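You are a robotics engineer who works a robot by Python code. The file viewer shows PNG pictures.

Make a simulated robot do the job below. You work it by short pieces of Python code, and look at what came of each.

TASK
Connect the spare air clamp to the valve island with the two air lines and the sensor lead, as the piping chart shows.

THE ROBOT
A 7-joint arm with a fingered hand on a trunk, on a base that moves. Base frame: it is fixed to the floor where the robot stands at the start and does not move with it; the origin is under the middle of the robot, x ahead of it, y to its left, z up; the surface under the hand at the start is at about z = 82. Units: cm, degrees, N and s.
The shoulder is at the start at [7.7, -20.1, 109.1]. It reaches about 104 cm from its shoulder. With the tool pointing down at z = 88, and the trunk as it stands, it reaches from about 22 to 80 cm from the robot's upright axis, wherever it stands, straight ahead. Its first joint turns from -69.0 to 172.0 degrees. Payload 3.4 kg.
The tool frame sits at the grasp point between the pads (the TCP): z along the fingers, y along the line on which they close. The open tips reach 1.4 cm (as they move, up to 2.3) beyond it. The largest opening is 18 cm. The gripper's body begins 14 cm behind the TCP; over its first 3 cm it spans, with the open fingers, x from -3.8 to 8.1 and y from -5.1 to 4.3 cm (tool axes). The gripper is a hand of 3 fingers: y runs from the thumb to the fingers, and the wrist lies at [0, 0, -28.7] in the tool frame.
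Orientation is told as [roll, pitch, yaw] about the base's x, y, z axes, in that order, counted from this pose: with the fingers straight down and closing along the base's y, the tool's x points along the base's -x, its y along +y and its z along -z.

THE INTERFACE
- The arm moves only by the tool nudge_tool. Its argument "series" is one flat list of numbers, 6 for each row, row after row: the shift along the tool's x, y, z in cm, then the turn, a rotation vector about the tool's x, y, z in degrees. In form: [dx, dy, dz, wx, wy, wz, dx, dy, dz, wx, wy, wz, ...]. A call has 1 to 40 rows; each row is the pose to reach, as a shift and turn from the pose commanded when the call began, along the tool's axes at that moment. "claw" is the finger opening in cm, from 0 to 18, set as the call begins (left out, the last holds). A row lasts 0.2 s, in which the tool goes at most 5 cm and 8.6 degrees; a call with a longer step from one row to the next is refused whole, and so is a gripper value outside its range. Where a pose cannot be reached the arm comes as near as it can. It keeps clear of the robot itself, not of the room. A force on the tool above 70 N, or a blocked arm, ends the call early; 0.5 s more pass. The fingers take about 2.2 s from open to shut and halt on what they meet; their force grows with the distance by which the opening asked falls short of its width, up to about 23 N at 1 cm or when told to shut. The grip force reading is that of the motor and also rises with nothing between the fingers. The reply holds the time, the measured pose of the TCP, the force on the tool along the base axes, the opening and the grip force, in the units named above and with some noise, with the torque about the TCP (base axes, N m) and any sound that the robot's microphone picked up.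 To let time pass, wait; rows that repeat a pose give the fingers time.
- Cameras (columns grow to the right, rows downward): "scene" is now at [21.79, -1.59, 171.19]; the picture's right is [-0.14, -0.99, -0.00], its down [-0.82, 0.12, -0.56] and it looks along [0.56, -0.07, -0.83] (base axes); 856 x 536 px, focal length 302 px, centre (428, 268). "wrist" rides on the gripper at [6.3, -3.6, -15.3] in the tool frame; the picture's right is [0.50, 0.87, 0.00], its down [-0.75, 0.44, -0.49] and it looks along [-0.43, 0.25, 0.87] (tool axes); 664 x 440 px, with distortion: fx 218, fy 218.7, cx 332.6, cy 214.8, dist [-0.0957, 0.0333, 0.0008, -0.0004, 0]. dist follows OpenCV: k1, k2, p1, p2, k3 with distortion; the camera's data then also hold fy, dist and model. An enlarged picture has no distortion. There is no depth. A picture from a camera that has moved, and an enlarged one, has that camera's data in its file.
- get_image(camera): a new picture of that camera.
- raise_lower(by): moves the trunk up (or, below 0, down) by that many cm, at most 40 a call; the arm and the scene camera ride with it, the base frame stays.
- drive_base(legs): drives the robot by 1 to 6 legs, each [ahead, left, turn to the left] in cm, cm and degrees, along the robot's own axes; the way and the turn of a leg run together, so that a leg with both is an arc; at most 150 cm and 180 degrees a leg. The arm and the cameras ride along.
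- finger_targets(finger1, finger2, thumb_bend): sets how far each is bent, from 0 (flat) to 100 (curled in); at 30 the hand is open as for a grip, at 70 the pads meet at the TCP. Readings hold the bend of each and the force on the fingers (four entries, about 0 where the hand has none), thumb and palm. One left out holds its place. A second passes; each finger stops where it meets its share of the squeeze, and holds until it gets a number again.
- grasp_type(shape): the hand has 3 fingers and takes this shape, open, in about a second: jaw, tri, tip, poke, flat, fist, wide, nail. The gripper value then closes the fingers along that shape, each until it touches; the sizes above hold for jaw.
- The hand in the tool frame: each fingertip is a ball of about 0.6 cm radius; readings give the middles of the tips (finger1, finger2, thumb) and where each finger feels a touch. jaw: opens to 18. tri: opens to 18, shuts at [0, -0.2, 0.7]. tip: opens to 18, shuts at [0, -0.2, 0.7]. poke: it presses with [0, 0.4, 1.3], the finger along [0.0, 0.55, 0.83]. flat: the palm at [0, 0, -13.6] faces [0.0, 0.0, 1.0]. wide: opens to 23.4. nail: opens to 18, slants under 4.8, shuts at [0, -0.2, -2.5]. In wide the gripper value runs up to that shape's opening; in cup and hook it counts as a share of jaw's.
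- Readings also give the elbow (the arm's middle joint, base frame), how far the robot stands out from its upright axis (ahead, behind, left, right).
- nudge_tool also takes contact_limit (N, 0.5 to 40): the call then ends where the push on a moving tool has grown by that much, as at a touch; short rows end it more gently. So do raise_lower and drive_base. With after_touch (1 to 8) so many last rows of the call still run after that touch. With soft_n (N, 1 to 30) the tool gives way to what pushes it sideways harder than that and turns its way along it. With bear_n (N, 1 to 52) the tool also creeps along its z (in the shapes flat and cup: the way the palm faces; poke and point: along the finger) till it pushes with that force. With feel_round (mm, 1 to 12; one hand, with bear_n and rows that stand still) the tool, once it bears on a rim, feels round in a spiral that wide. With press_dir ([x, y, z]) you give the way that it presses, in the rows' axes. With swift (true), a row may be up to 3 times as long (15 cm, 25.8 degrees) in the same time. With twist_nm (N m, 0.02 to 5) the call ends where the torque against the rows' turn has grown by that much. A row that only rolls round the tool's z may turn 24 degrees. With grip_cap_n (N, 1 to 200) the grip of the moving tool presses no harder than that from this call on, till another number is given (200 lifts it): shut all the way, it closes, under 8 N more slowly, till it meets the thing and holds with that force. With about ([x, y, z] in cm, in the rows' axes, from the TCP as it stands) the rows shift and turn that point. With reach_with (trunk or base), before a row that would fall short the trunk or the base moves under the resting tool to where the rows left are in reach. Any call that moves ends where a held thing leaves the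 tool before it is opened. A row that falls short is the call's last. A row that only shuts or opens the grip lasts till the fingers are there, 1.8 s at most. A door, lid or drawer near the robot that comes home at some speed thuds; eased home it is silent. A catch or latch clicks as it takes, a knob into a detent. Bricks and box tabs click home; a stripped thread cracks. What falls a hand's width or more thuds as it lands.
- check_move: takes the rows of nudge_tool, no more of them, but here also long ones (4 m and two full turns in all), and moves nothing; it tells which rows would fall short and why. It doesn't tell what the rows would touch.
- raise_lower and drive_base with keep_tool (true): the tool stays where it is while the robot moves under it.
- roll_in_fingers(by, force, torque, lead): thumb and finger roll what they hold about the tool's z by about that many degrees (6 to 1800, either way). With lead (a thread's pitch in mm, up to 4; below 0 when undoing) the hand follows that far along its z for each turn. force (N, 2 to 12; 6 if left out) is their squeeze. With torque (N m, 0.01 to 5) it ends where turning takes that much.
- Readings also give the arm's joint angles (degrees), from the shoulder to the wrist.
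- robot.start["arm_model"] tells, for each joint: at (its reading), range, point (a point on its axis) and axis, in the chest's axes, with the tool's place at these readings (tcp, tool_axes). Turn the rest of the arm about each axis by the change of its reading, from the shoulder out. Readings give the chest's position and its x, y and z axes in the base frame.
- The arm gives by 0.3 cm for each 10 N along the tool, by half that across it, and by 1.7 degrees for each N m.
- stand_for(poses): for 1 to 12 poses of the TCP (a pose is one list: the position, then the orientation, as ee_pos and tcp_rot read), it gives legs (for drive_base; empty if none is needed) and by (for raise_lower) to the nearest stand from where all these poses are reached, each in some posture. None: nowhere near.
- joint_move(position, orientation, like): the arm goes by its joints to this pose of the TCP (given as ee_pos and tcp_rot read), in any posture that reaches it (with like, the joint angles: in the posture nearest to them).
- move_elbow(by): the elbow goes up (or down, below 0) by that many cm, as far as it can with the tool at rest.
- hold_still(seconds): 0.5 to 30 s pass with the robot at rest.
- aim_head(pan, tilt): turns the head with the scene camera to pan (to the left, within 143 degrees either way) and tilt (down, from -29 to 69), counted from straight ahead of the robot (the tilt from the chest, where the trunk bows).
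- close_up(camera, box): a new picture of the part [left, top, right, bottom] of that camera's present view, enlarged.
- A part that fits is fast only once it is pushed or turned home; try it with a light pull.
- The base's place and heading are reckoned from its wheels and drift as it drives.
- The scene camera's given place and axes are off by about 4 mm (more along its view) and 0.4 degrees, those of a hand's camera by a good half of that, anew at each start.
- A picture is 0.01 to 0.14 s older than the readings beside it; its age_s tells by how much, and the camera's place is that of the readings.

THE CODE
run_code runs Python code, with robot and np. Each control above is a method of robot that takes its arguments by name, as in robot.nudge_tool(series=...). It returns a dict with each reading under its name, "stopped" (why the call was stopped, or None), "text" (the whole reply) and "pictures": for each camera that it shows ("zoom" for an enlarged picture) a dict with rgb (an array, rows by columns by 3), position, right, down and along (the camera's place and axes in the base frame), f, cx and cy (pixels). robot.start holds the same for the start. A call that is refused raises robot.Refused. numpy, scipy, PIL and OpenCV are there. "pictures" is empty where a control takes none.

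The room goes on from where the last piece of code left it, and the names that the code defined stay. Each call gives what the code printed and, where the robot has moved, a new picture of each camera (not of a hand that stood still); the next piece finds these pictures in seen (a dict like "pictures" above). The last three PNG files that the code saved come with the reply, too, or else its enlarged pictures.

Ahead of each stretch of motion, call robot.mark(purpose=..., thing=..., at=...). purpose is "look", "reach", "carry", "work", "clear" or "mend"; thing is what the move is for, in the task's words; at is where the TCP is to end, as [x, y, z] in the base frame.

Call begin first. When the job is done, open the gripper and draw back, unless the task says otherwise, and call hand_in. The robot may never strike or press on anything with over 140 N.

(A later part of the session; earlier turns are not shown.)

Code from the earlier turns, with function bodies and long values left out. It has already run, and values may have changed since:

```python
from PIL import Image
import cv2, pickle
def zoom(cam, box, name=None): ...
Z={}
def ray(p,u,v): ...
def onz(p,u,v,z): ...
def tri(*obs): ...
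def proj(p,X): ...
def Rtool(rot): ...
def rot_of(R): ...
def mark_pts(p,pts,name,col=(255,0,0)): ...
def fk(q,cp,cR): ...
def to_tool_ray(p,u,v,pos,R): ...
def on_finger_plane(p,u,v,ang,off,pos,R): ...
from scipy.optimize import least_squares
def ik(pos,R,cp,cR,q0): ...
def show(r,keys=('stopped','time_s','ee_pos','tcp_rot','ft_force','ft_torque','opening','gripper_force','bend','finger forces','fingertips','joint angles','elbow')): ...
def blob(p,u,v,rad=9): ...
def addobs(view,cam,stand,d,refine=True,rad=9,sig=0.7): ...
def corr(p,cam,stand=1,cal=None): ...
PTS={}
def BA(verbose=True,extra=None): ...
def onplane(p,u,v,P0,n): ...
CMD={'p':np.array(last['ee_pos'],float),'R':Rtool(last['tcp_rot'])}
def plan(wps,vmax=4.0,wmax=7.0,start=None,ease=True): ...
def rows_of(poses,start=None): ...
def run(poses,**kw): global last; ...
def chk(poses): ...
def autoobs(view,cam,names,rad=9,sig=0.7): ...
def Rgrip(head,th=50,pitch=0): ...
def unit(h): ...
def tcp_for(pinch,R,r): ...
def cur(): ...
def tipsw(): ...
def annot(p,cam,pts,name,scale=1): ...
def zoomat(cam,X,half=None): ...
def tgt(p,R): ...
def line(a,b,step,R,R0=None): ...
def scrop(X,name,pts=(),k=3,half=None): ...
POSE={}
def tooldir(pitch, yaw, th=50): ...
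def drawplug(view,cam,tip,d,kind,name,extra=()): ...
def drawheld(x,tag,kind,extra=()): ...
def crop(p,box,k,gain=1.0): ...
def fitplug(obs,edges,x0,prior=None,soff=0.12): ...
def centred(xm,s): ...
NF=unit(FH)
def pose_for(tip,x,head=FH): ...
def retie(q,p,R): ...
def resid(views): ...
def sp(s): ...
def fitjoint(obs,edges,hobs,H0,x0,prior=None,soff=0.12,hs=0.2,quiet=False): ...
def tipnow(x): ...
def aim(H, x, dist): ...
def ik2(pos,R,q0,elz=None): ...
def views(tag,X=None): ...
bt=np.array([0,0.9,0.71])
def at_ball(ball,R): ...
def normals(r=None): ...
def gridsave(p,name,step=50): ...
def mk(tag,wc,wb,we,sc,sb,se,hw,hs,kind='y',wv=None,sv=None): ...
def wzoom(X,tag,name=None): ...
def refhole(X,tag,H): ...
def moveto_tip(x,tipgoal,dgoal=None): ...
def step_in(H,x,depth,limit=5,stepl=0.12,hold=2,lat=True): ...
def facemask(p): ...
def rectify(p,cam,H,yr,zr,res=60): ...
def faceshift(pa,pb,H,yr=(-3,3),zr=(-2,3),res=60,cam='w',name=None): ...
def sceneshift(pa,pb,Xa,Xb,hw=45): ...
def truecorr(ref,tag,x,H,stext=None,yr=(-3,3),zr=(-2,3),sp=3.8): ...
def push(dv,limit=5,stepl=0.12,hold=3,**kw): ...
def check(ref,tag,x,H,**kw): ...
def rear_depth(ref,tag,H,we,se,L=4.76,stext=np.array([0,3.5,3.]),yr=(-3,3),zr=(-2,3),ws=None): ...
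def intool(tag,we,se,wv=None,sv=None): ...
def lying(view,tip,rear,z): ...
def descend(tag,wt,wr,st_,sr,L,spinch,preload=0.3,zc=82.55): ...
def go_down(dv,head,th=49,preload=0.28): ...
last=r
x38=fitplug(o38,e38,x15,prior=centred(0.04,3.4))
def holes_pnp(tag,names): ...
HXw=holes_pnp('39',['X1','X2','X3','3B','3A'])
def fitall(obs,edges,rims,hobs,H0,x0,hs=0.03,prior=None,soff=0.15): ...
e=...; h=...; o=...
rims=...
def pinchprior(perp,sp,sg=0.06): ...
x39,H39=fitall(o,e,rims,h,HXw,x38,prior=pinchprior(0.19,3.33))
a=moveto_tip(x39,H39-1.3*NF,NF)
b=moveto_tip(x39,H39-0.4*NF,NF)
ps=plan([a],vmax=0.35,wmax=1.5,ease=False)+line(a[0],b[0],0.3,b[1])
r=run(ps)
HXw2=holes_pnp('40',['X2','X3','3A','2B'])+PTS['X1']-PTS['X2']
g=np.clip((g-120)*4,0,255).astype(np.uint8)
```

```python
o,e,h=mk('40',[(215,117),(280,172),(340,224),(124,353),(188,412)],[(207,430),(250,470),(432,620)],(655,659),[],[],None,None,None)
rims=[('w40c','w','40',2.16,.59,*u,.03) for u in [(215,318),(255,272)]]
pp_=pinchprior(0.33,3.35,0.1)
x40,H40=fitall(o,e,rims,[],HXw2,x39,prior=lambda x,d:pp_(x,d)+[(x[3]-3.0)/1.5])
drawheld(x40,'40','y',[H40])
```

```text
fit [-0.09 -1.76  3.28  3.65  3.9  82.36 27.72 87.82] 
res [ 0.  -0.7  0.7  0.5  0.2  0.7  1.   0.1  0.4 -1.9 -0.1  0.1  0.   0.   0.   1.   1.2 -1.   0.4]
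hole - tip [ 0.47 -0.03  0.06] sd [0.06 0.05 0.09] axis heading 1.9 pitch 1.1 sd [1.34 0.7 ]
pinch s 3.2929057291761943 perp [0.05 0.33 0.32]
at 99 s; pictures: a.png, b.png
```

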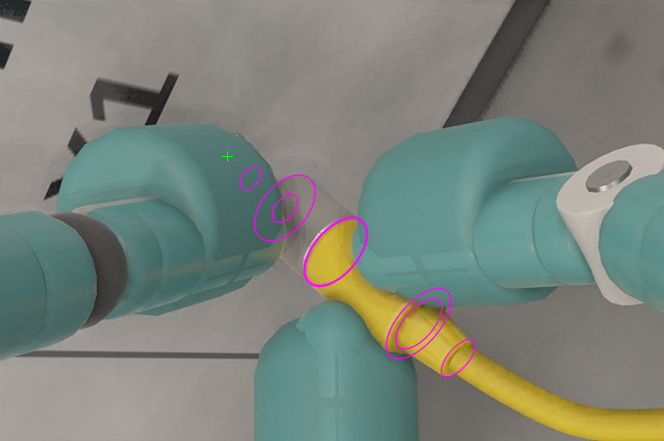

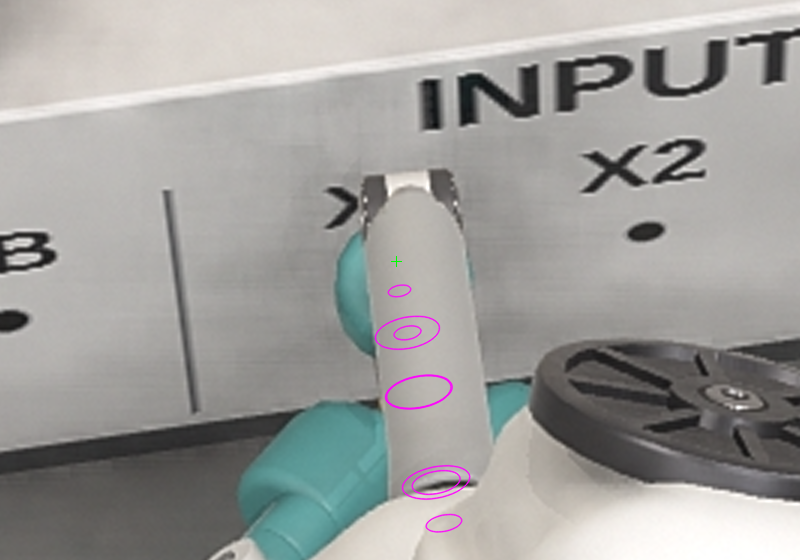

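```python
p,R=cur();offs=CMD['p']-p
Rg=Rgrip(4,49)
ballg=np.array([76.3,32.0,82.70])
# plug is 0.45 under the tips and the tips are 0.5 higher than when open
g1=ballg+[0,0,0.05]-Rg@bt+offs
ps=plan([(CMD['p']+[-1.2,1.5,-1.5],Rgrip(0,48)),(g1+[0,-0.3,1.2],Rg),(g1,Rg)],vmax=1.8)
robot.mark(purpose='mend',thing='sensor lead',at=list(g1-offs))
r=run(ps);show(r,('stopped','ee_pos','tcp_rot','ft_force','finger forces','fingertips'));normals();print(tipsw())
views('41')
```

```text
stopped : None
ee_pos : [76.44, 32.06, 83.86]
tcp_rot : [-49.1, -0.3, 94.2]
ft_force : [-0.3, 0.1, -0.9]
finger forces : [6.5, 6.2, 0.1, 0.0, 0.0, 0.0]
fingertips : [[0.9, 0.18, 0.45], [-0.75, 0.23, 0.55], [-0.09, -1.81, 0.67]]
 offset (world) [ 0.28  0.25 -0.54]
 offset (world) [ 0.3  -0.34 -0.45]
[[76.73 31.18 83.42]
 [76.65 32.83 83.33]
 [78.12 32.27 84.79]]
at 100 s; pictures: scene, wrist, a.png, b.png
```

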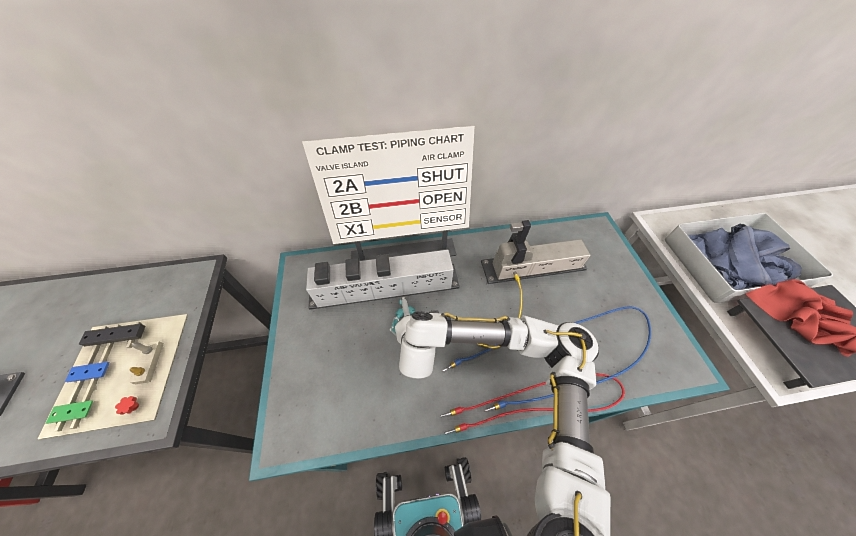

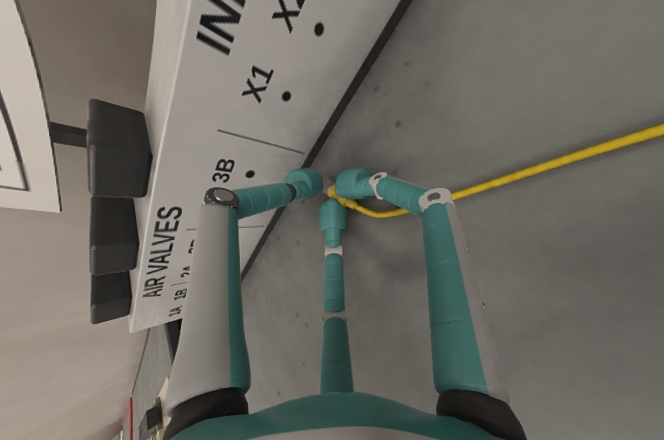

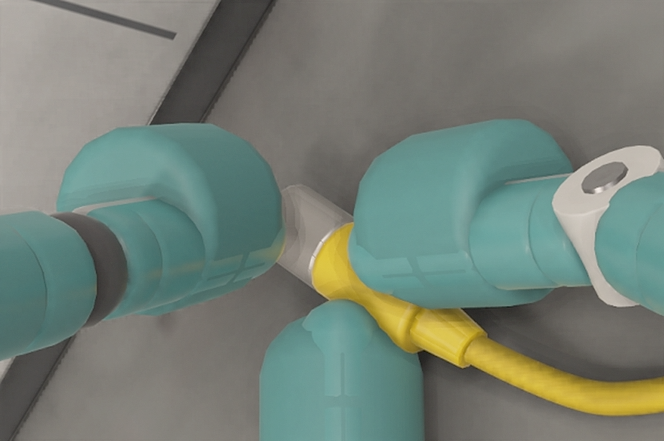

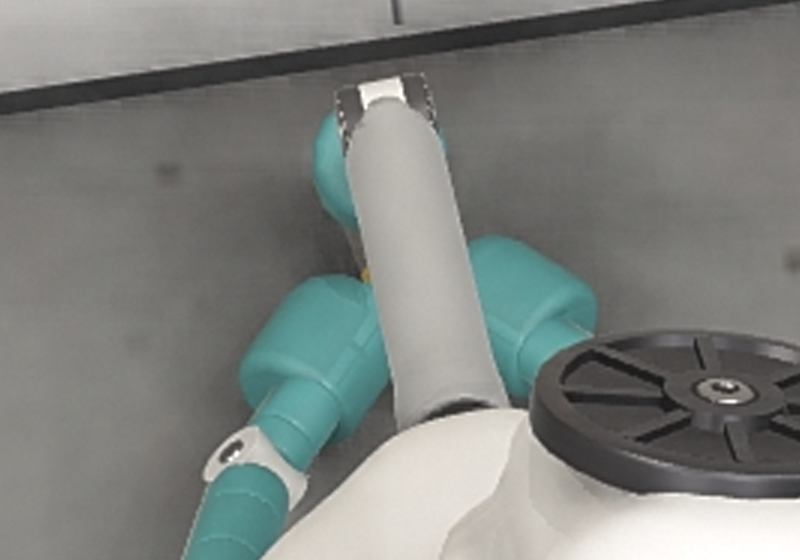

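```python
r=push([-0.2,-0.8,0.0],limit=None,stepl=0.45,hold=0)
g=CMD['p']+[0,0,-0.62]
ps=[(CMD['p'].copy(),CMD['R'])]*2+line(CMD['p'],g,0.22,CMD['R'])+[(g,CMD['R'])]*2
r=run(ps,claw=2.2);print(r.get('mean force'),r['finger forces'],r['fingertips']);normals();print(tipsw())
views('42')
```

```text
stopped None | F [-0.1, -0.2, -0.4] | fingers [6.3, 6.3, 0.0, 0.1, 0.0, 0.0] [[0.9, 0.18, 0.45], [-0.75, 0.23, 0.55], [-0.09, -1.81, 0.67]]
[0.34, 0.07, 1.64] [1.4, 1.5, 0.0, 0.0, 0.0, 0.0] [[1.31, 0.19, 0.58], [-1.0, 0.39, 0.53], [-0.09, -1.81, 0.67]]
 offset (world) [-0.27  0.51 -0.16]
 offset (world) [ 0.25 -0.31 -0.2 ]
[[76.5  29.98 82.71]
 [76.16 32.27 82.6 ]
 [77.77 31.48 84.16]]
at 103 s; pictures: scene, wrist, a.png, b.png
```

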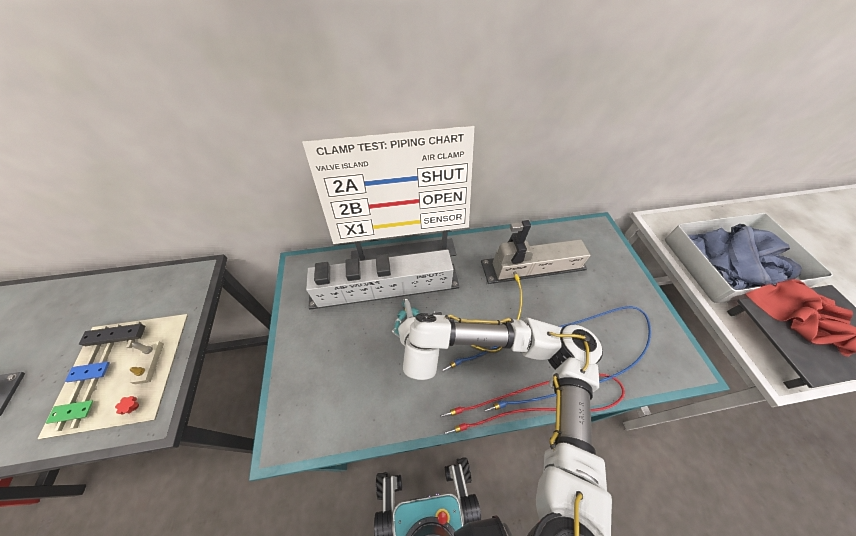

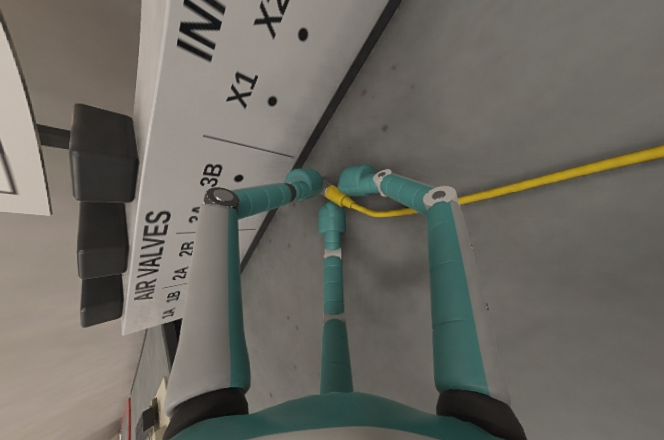

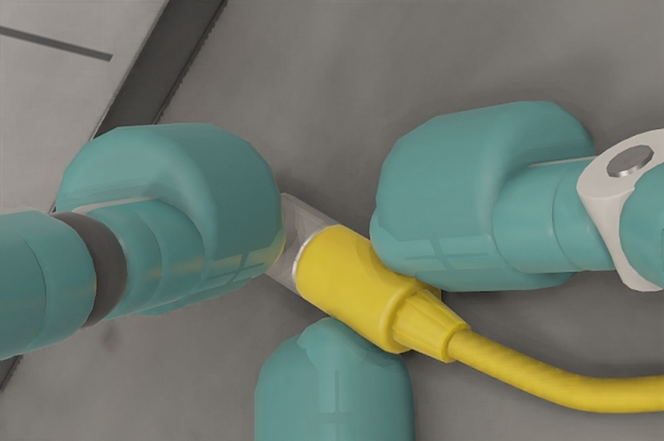

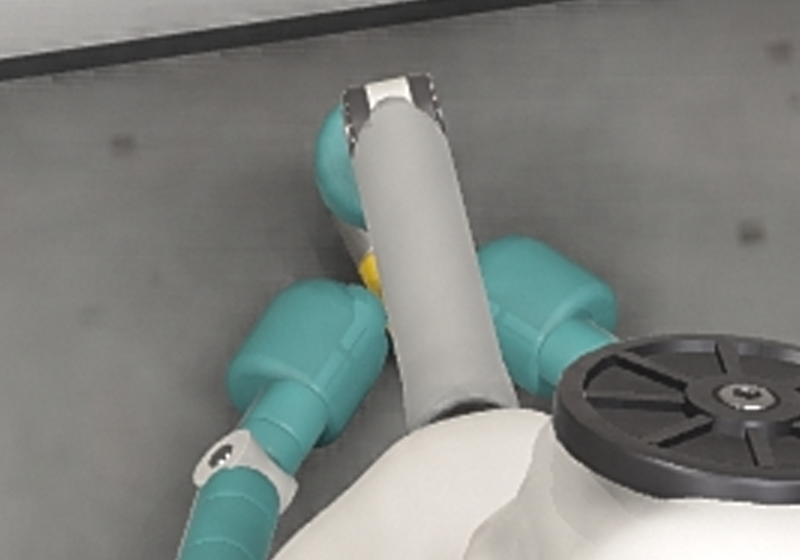

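```python
print(last['text'])
q=corr(Z['w42'],'w')
for u in [(283,193),(335,224),(278,279),(300,296),(385,348),(457,343)]: print(onz(q,*u,82.6))
```

```text
time_s: 103.4
ee_pos: [76.09, 31.26, 83.24]
tcp_rot: [-48.9, -0.2, 94.4]
ft_force: [-0.1, -0.5, 1.5]
mean force: [0.34, 0.07, 1.64]
ft_torque: [0.03, -0.02, 0.01]
opening: 1.97
gripper_force: 0.0
shape: jaw
bend: [68.0, 69.0, 65.0]
finger forces: [1.4, 1.5, 0.0, 0.0, 0.0, 0.0]
fingertips: [[1.31, 0.19, 0.58], [-1.0, 0.39, 0.53], [-0.09, -1.81, 0.67]]
touch: [[0.78, 0.46, 0.51], [-0.67, 0.39, 0.83], -]
joint angles: [85.7, 34.0, -76.4, 119.3, -146.3, 88.2, 74.6]
elbow: [50.69, -5.94, 101.22]
joints allow a turn about the tool's z of: [120.0, -310.0]
trunk travel left (down, up): [-20.2, 34.0]
robot x, y, heading: [10.92, 33.36, -0.4]
stands out: [67.9, 27.3, 26.4, 46.7]
chest position: [16.87, 33.05, 109.61]
chest axes: [[0.9817, -0.0055, -0.1904], [0.0063, 1.0, 0.0033], [0.1904, -0.0045, 0.9817]]
head pan, tilt: [-7.9, 55.6]
[78.76 31.25 82.6 ]
[77.67 30.91 82.6 ]
[77.94 32.2  82.6 ]
[77.44 32.08 82.6 ]
[75.76 31.52 82.6 ]
[74.94 30.64 82.6 ]
at 103 s; pictures: none, as the robot has not moved
```

```python
b0=CMD['p']+CMD['R']@bt
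ps=[(b0+[0.05,0,0.05]-Rgrip(h,49)@bt,Rgrip(h,49)) for h in (7,10,13,15,15,15,15)]
r=run(ps,claw=2.75);print(r.get('mean force'),r['finger forces'],r['fingertips'],r['bend']);normals();print(tipsw())
views('43')
```

```text
[-0.02, -0.05, 1.85] [0.4, 2.0, 0.0, 0.0, 0.0, 0.1] [[1.37, 0.42, 0.59], [-1.1, 0.54, 0.49], [0.02, -2.16, 0.71]] [67.0, 68.0, 64.0]
 offset (world) [ 0.18  0.35 -0.65]
 offset (world) [ 0.35 -0.02 -0.69]
[[76.73 30.01 82.78]
 [75.93 32.36 82.77]
 [78.11 31.77 84.65]]
at 105 s; pictures: scene, wrist, a.png, b.png
```

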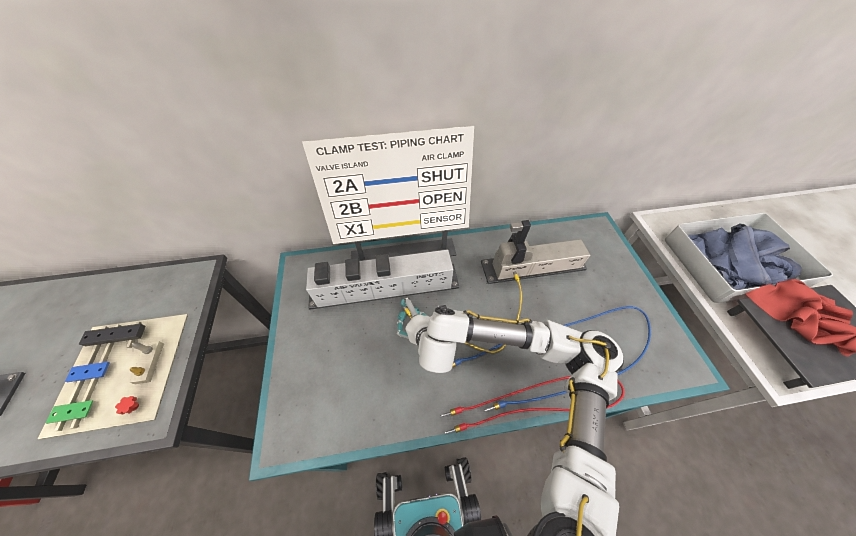

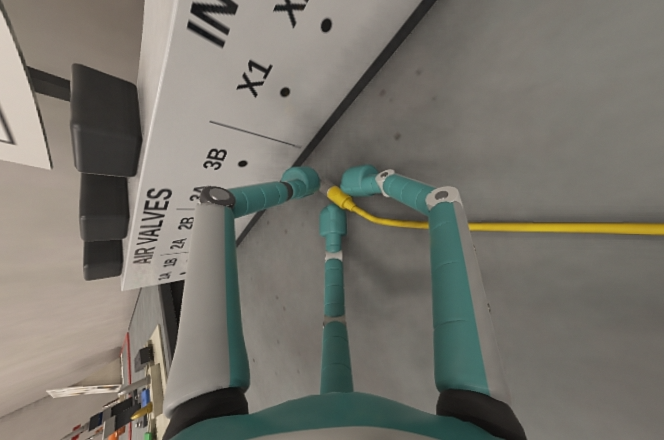

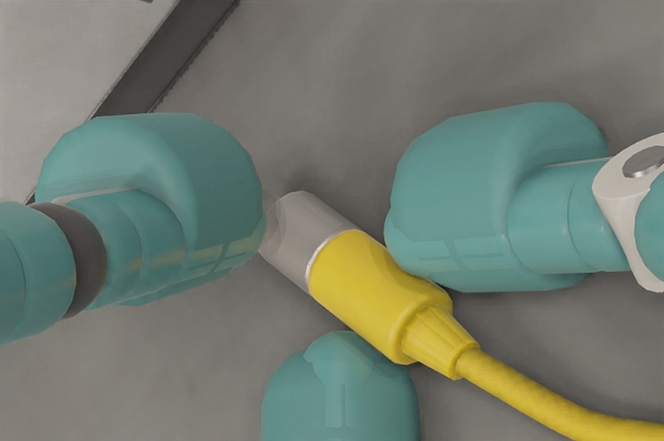

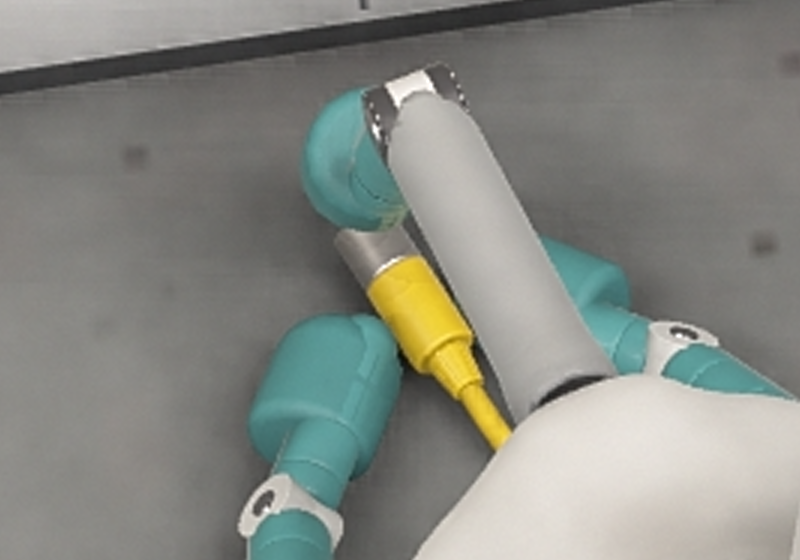

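```python
qw,qs=corr(Z['w43'],'w'),corr(Z['s43'],'s')
E,e=tri((qw,468.5,361.5),(qs,470.5,392.5));print(E,e)
hs=[]
for q,a,b in [(qw,(303,191),(380,243)),(qw,(262,254),(392,360)),(qs,(334,241),(416,371)),(qs,(422,258),(474,338))]:
    d=onz(q,*a,E[2])-onz(q,*b,E[2]);hs.append(np.degrees(np.arctan2(d[1],d[0])))
print(hs);head=np.mean(hs)
mid=tipsw()[:2].mean(0);v=mid-E;print('s of tips',4.76-v@unit(head),'side',v@unit(head+90))
```

```text
[74.93 30.59 82.55] [0.09, 0.09]
[np.float64(24.83658853855356), np.float64(22.59837774108226), np.float64(22.76469794710104), np.float64(23.154434047979677)]
s of tips 3.236436508882861 side -0.01193622315805147
at 105 s; pictures: none, as the robot has not moved
```

```python
bl=np.array([0.13,0.48,0.55]);b0=CMD['p']+CMD['R']@bl-0.12*unit(23)
ps=[(b0+[0,0,z]-Rgrip(h,49)@bl,Rgrip(h,49)) for h,z in ((19,0.0),(22.5,-0.1),(22.5,-0.3),(22.5,-0.42),(22.5,-0.42),(22.5,-0.42))]
r=run(ps);print(r.get('mean force'),r['finger forces'],r['fingertips'],r['bend'])
r=robot.finger_targets(finger1=73,finger2=73,thumb_bend=65.5);last=r;print(r['mean force'],r['finger forces'],r['fingertips']);normals()
views('44')
```

```text
[0.2, -0.09, 7.06] [2.6, 5.2, 0.0, 0.0, 0.0, 0.0] [[1.45, 0.25, 0.42], [-1.06, 0.14, 0.47], [0.02, -2.16, 0.71]] [68.0, 68.0, 64.0]
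[-0.83, 0.09, 6.24] [10.2, 8.5, 0.0, 0.1, 0.0, 0.0] [[1.17, 0.18, 0.51], [-0.91, 0.07, 0.59], [0.01, -1.81, 0.67]]
 offset (world) [-0.07  0.17 -0.13]
 offset (world) [ 0.14 -0.32 -0.17]
at 108 s; pictures: scene, wrist, a.png, b.png
```

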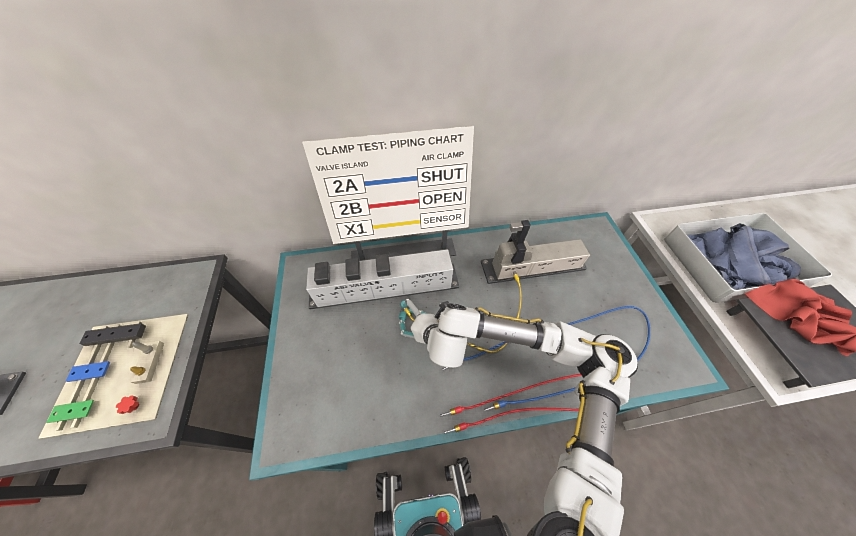

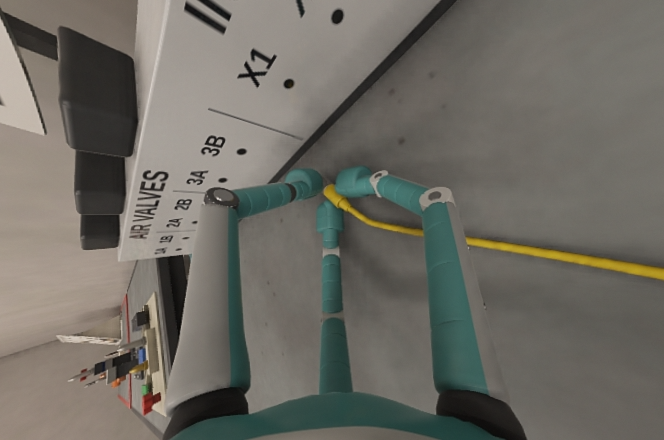

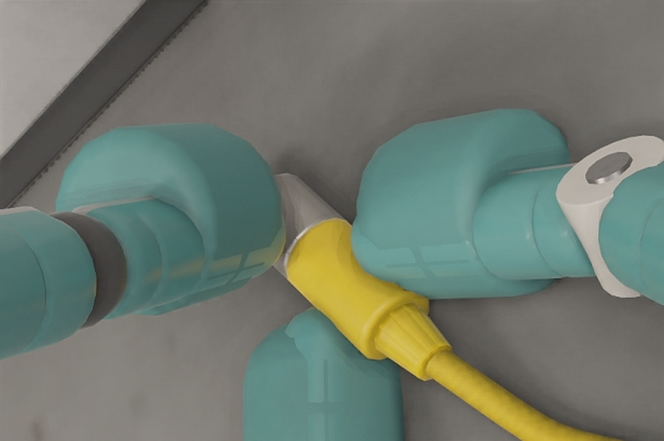

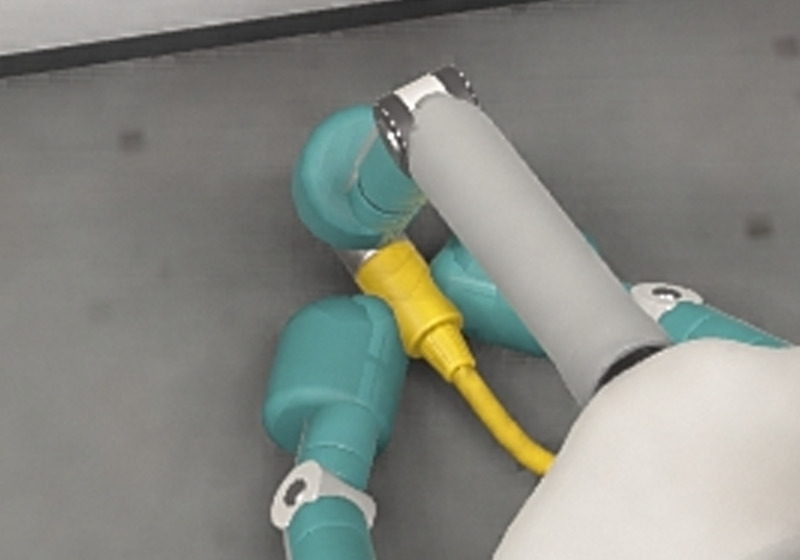

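```python
Z['w44c']=crop(Z['w44'],(240,140,480,420),3,1.15);gridsave(Z['w44c'],'a.png')
Z['s44c']=crop(Z['s44'],(300,200,520,420),3,1.0);gridsave(Z['s44c'],'b.png')
```

```text
at 108 s; pictures: a.png, b.png
```

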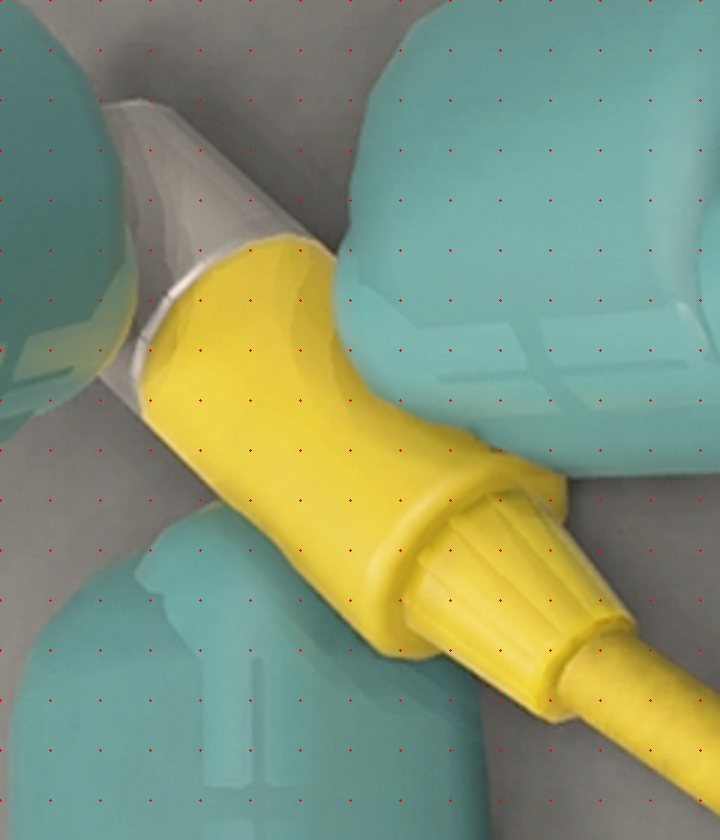

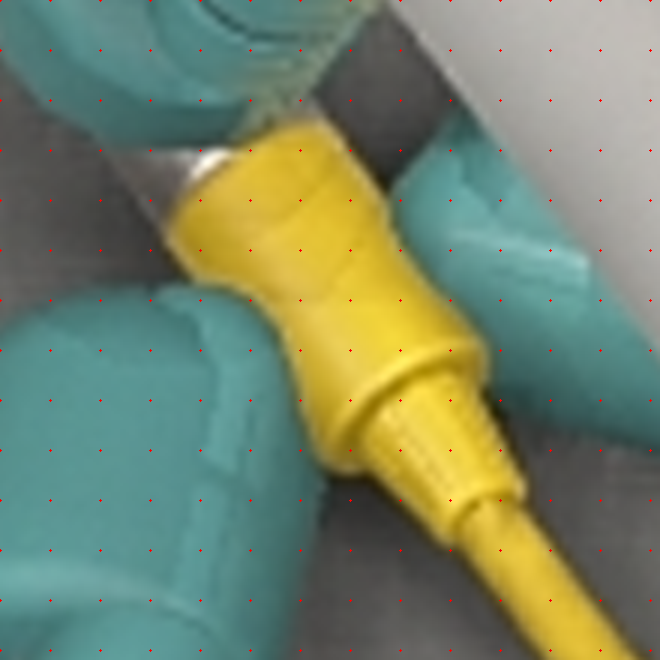

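```python
o,e,_=mk('44',[(175,112),(298,228),(100,377)],[(333,257),(143,417),(215,495),(372,643)],(590,671),[(105,153),(160,225)],[(170,240),(195,280),(320,455),(332,130),(388,208),(485,348)],(485,520),None,None)
x44=fitplug(o,e,x38,prior=centred(0.13,3.3))
d=tooldir(*x44[3:]);bm=np.array(last['fingertips'])[:2].mean(0);print('pinch s',(x44[:3]-bm)@d,'perp',(x44[:3]-bm)-((x44[:3]-bm)@d)*d)
xg=x44.copy();xg[4]+=2.0   # the lead's pull will yaw it a little
xg[0]-=0.11
pp,Rp=pose_for(HXw2-0.9*NF,xg);offs=np.array([0.25,-0.05,0.0])
ps=plan([(CMD['p']+[-0.1,-0.5,1.6],Rgrip(20,49)),(pp+offs+[-0.7,0.8,-0.8],Rgrip(3,48)),(pp+offs,Rp)],vmax=1.6,wmax=5)
robot.mark(purpose='carry',thing='sensor lead',at=list(pp))
r=run(ps);show(r,('stopped','ee_pos','tcp_rot','ft_force','finger forces','fingertips'));normals();print(len(ps))
views('45',tipnow(xg))
Z['w45c']=crop(Z['w45'],(240,140,480,420),3,1.15);gridsave(Z['w45c'],'a.png')
H45=holes_pnp('45',['X2','X3','3A','2B'])+PTS['X1']-PTS['X2'];print(H45,'tip-hole',tipnow(xg)-H45)
```

```text
fit [-0.07 -1.93  3.01  0.73  3.06 -0.08  0.17] 
res [ 0.1  0.2  0.1 -0.4  0.8  0.1  0.9 -0.4 -0.5  0.6 -0.5  0.7  0.  -0.6 -0.  -0.3  0.   0.1 -0.4 -0.7  1.4 -0.4]
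sd [0.04 0.07 0.1  1.21 0.43]
pinch s 3.2137706163270257 perp [-0.03  0.03  0.03]
stopped : None
ee_pos : [77.77, 27.88, 88.43]
tcp_rot : [-48.9, -0.2, 85.7]
ft_force : [0.9, 0.1, 0.4]
finger forces : [5.6, 5.6, 0.0, 0.0, 0.0, 0.0]
fingertips : [[1.13, 0.76, 0.73], [-0.99, 0.33, 0.61], [0.01, -1.81, 0.67]]
 offset (world) [0.01 0.37 0.07]
 offset (world) [-0.02 -0.46 -0.12]
8
X2 [332. 226.] [320.5 222.3]
X3 [328. 227.] [316.4 222.9]
3A [341. 214.] [332.6 214.1]
2B [342. 213.] [334.4 212.6]
offset [ 0.08  0.04  0.14 -0.07 -0.    0.05] res [ 0.4  0.2 -0.2 -0.1 -0.  -0.3 -0.2  0.1 -0.4 -0.   0.3  0.3  0.1  0.5] sd [0.03 0.01 0.03 0.1  0.2  0.11]
[82.41 27.8  87.82] tip-hole [-1.09 -0.01  0.09]
at 110 s; pictures: scene, wrist, b.png, a.png
```

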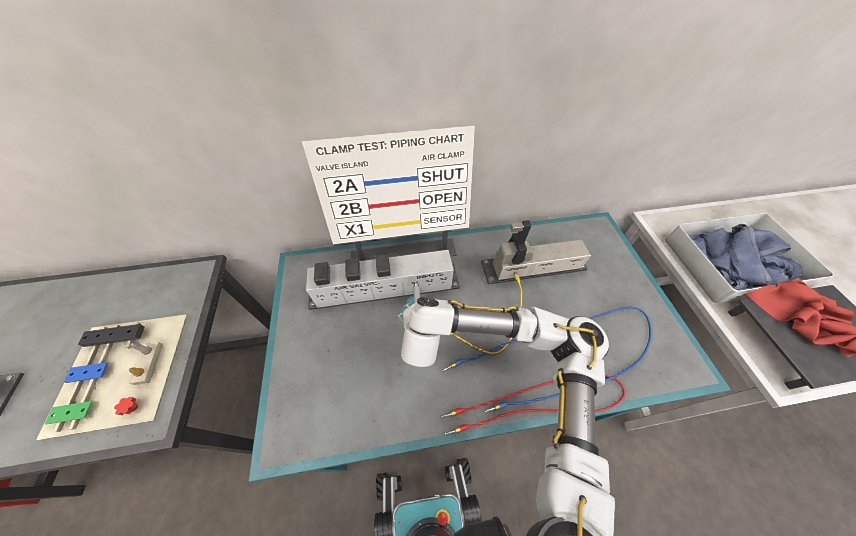

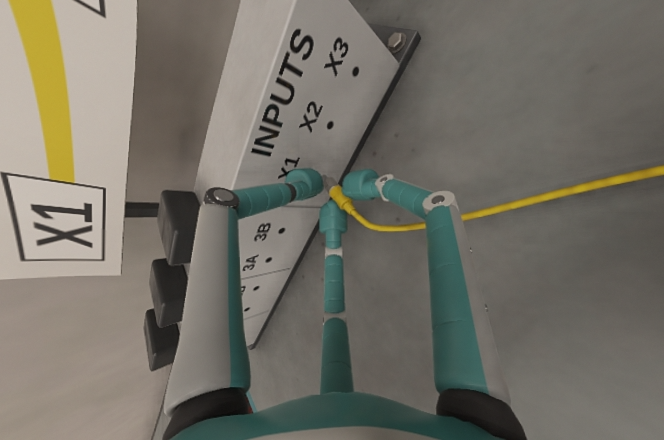

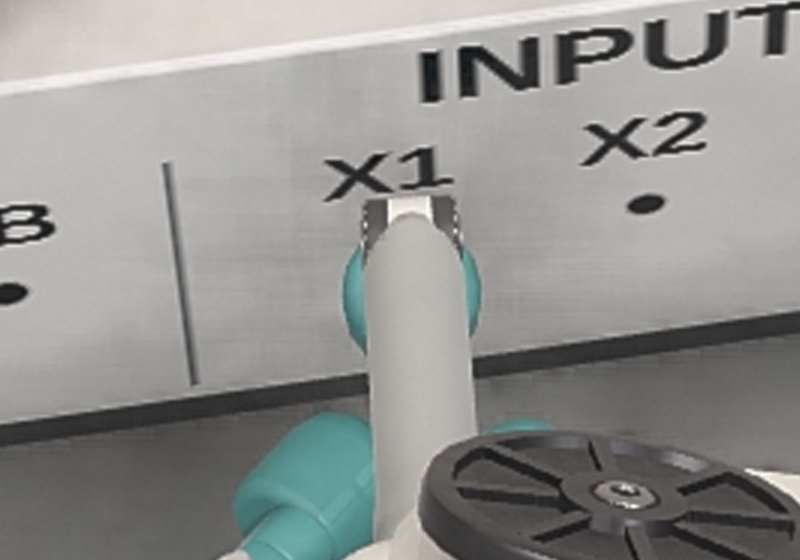

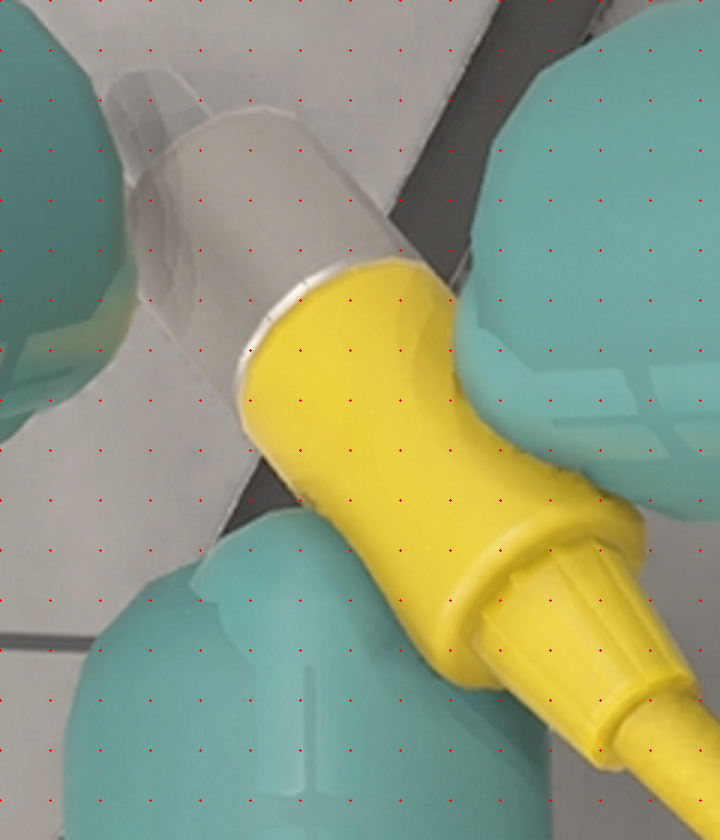

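```python
r=robot.finger_targets(finger1=90,finger2=90);last=r;print(r['mean force'],r['finger forces'],r['fingertips']);normals()
views('46',tipnow(xg))
Z['w46c']=crop(Z['w46'],(230,130,470,410),3,1.15);gridsave(Z['w46c'],'b.png')
H46=holes_pnp('46',['X2','X3','3A','2B'])+PTS['X1']-PTS['X2'];print(H46)
```

```text
[-0.06, -0.21, 0.14] [7.0, 7.0, 0.0, 0.0, 0.1, 0.0] [[1.07, 0.35, 0.61], [-0.82, -0.33, 0.48], [0.01, -1.81, 0.67]]
 offset (world) [0.04 0.35 0.04]
 offset (world) [-0.19 -0.49 -0.18]
X2 [332. 226.] [319.6 222.2]
X3 [328. 227.] [316.3 222.2]
3A [340. 214.] [330.2 214. ]
2B [342. 213.] [332.6 212.7]
offset [ 0.07  0.04  0.17 -0.02 -0.   -0.02] res [ 0.4  0.2 -0.3 -0.1  0.  -0.3 -0.1  0.2 -0.1 -0.  -0.1  0.2  0.1  0.6] sd [0.03 0.01 0.03 0.1  0.2  0.11]
[82.4  27.8  87.84]
at 112 s; pictures: scene, wrist, a.png, b.png
```

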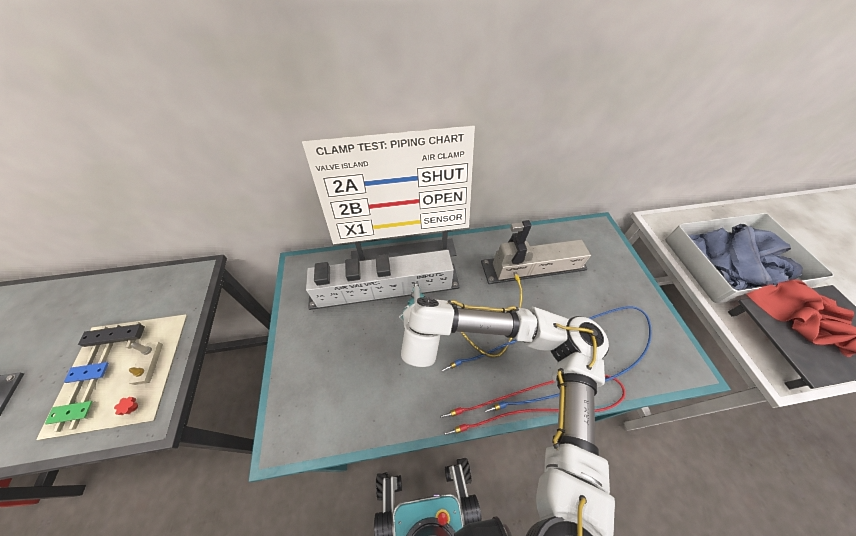

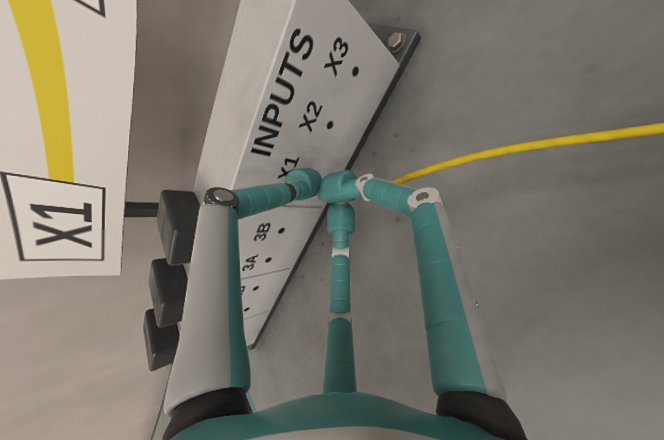

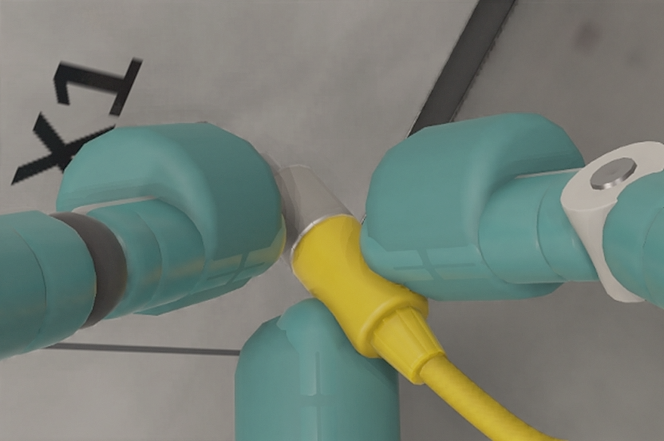

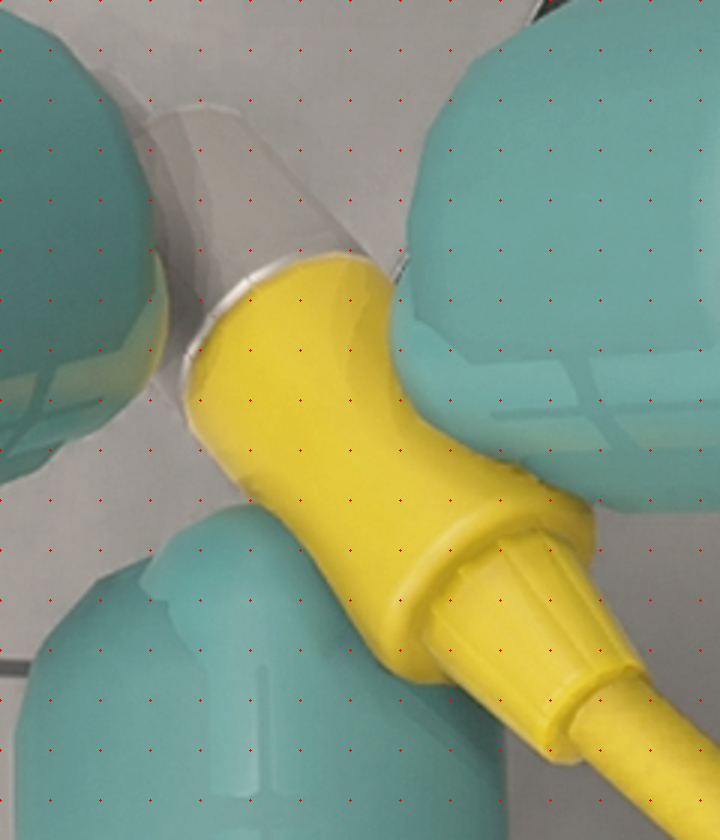

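```python
w=retie(dict(robot.get_image(camera='wrist')['pictures']['wrist']),*cur())
Image.fromarray(w['rgb']).resize((1328,880),Image.BICUBIC).save('a.png')
Z['s47']=zoom('scene',[385,275,525,365],'b.png')
```

```text
at 112 s; pictures: a.png, b.png
```

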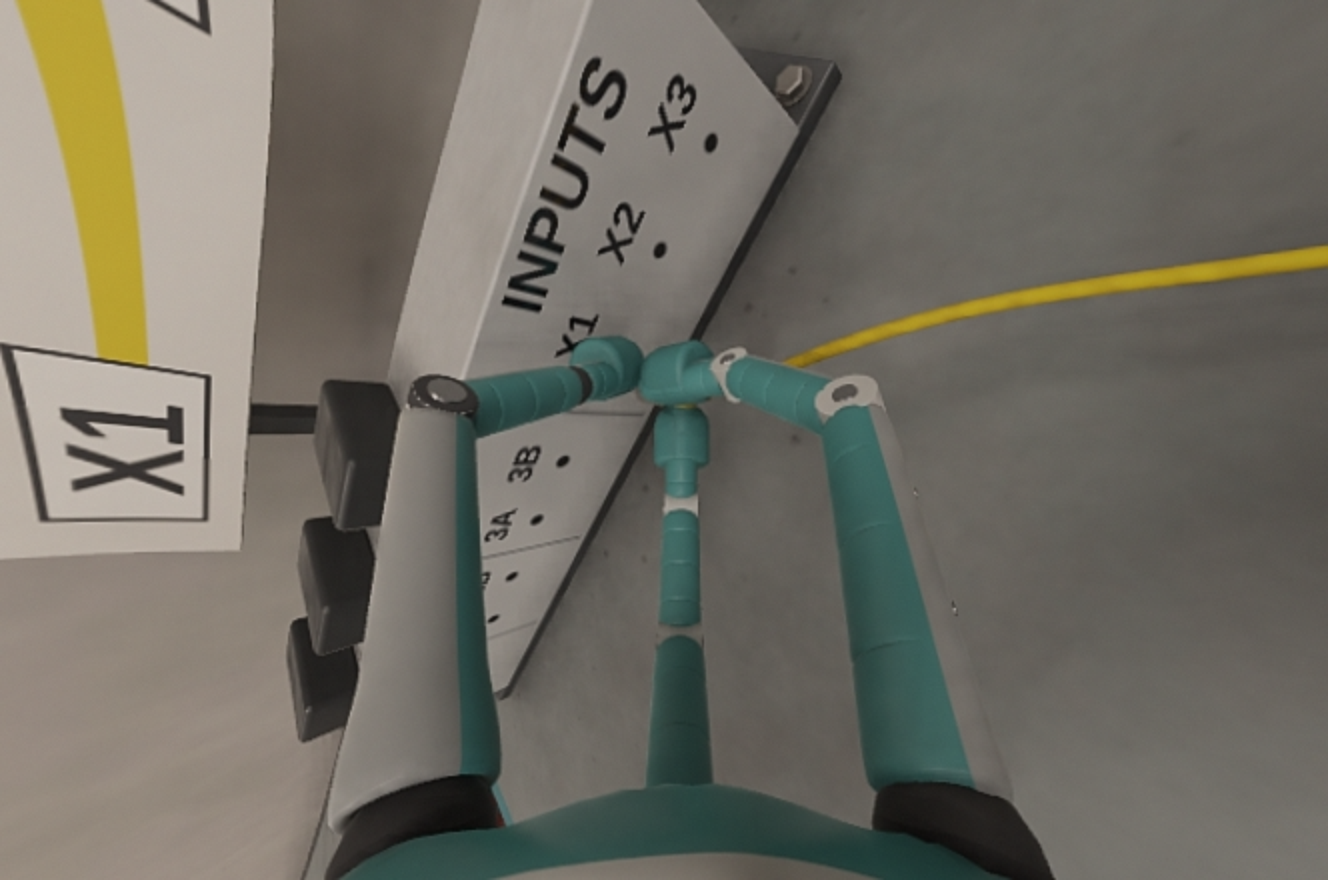

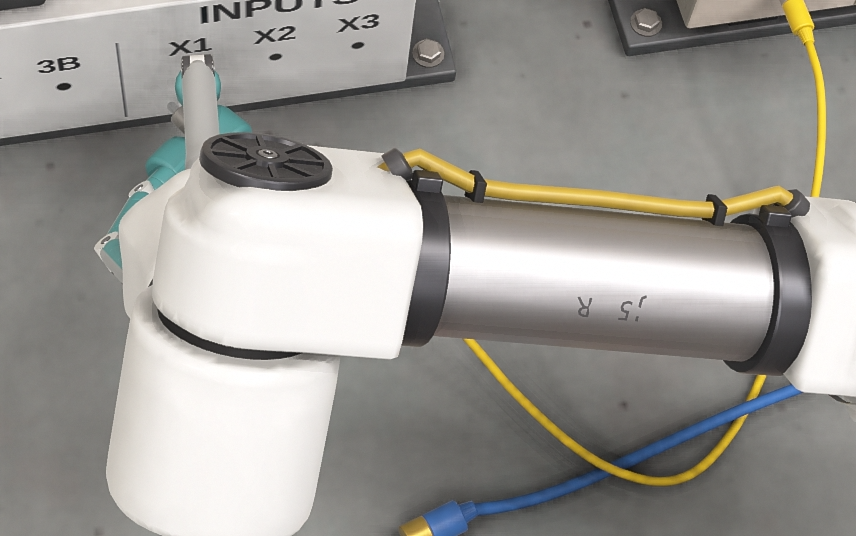

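```python
qw=corr(w,'w')
for u in [(788,364),(850,340),(950,310),(1100,282),(1320,257)]: print(onz(qw,u[0]/2,u[1]/2,82.35))
print('yellow glimpse',onz(qw,687/2,405/2,82.9))
qs=corr(Z['s47'],'s');print('collar',onz(qs,179,118,82.6))
Image.fromarray(crop(Z['s47'],(130,70,270,170),6)['rgb']).save('b.png')
z=retie(zoom('wrist',[310,160,421,234]),*cur());Image.fromarray((255*(z['rgb']/255.)**0.7).astype(np.uint8)).save('a.png')
```

```text
[77.23 25.01 82.35]
[75.36 22.67 82.35]
[72.71 19.83 82.35]
[69.43 17.13 82.35]
[66.39 15.32 82.35]
yellow glimpse [80.69 29.75 82.9 ]
collar [82.27 28.69 82.6 ]
at 112 s; pictures: b.png, a.png
```

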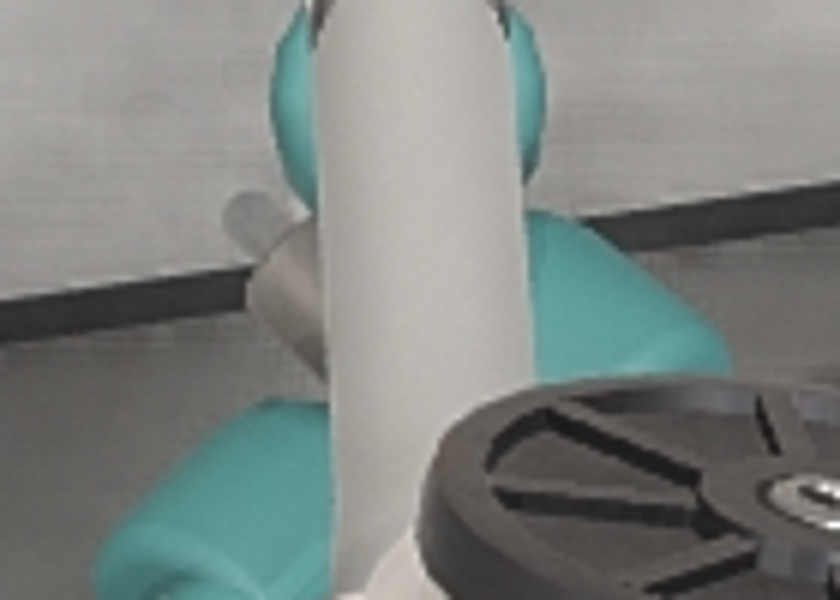

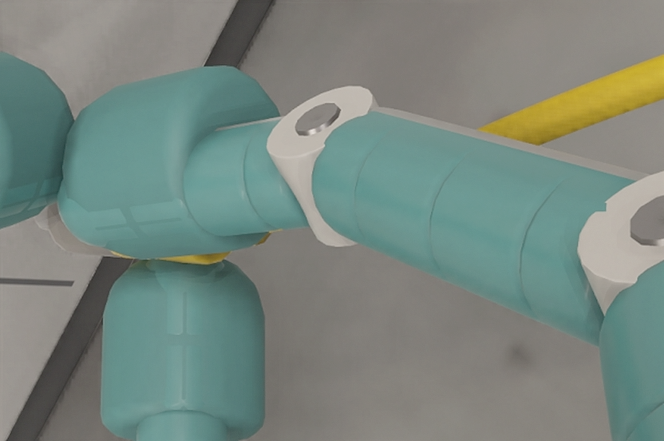

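```python
r=robot.hold_still(seconds=0.5);last=r;print(r['text']);normals();print(tipsw()-H46)
qw=corr(z,'w');c=crop(Z['s47'],(130,70,270,170),6);qs=corr(c,'s')
print(tri((qw,50,222),(qs,285,262)))
```

```text
time_s: 112.4
ee_pos: [77.76, 27.88, 88.41]
tcp_rot: [-48.9, -0.2, 85.6]
ft_force: [0.0, -0.4, -0.3]
mean force: [-0.31, 0.02, -0.41]
ft_torque: [0.03, 0.0, 0.01]
opening: 0.0
gripper_force: 5.3
shape: fingers
bend: [73.0, 69.0, 65.0]
finger forces: [5.2, 4.8, 0.0, 0.1, 0.0, 0.0]
fingertips: [[0.31, -0.79, 0.22], [-0.55, 0.82, 0.64], [0.06, -1.8, 0.78]]
touch: [[0.48, -0.3, 0.54], [-0.3, 0.54, 0.77], -]
joint angles: [91.6, 33.9, -74.4, 117.3, -141.6, 95.4, 77.9]
elbow: [51.6, -5.86, 104.51]
trunk travel left (down, up): [-20.2, 34.0]
robot x, y, heading: [10.93, 33.36, -0.4]
stands out: [69.5, 27.3, 26.4, 46.8]
chest position: [17.0, 33.01, 109.54]
chest axes: [[0.9812, -0.0055, -0.1927], [0.0063, 1.0, 0.0033], [0.1927, -0.0045, 0.9812]]
head pan, tilt: [-7.9, 55.6]
 offset (world) [-0.09 -0.16 -0.58]
 offset (world) [ 0.26 -0.27  0.12]
[[-3.98 -0.29  1.02]
 [-4.65  0.63 -0.47]
 [-2.88 -0.12  1.41]]
(array([79.62, 28.85, 88.09]), [0.12, 0.12])
at 112 s; pictures: scene, wrist
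```

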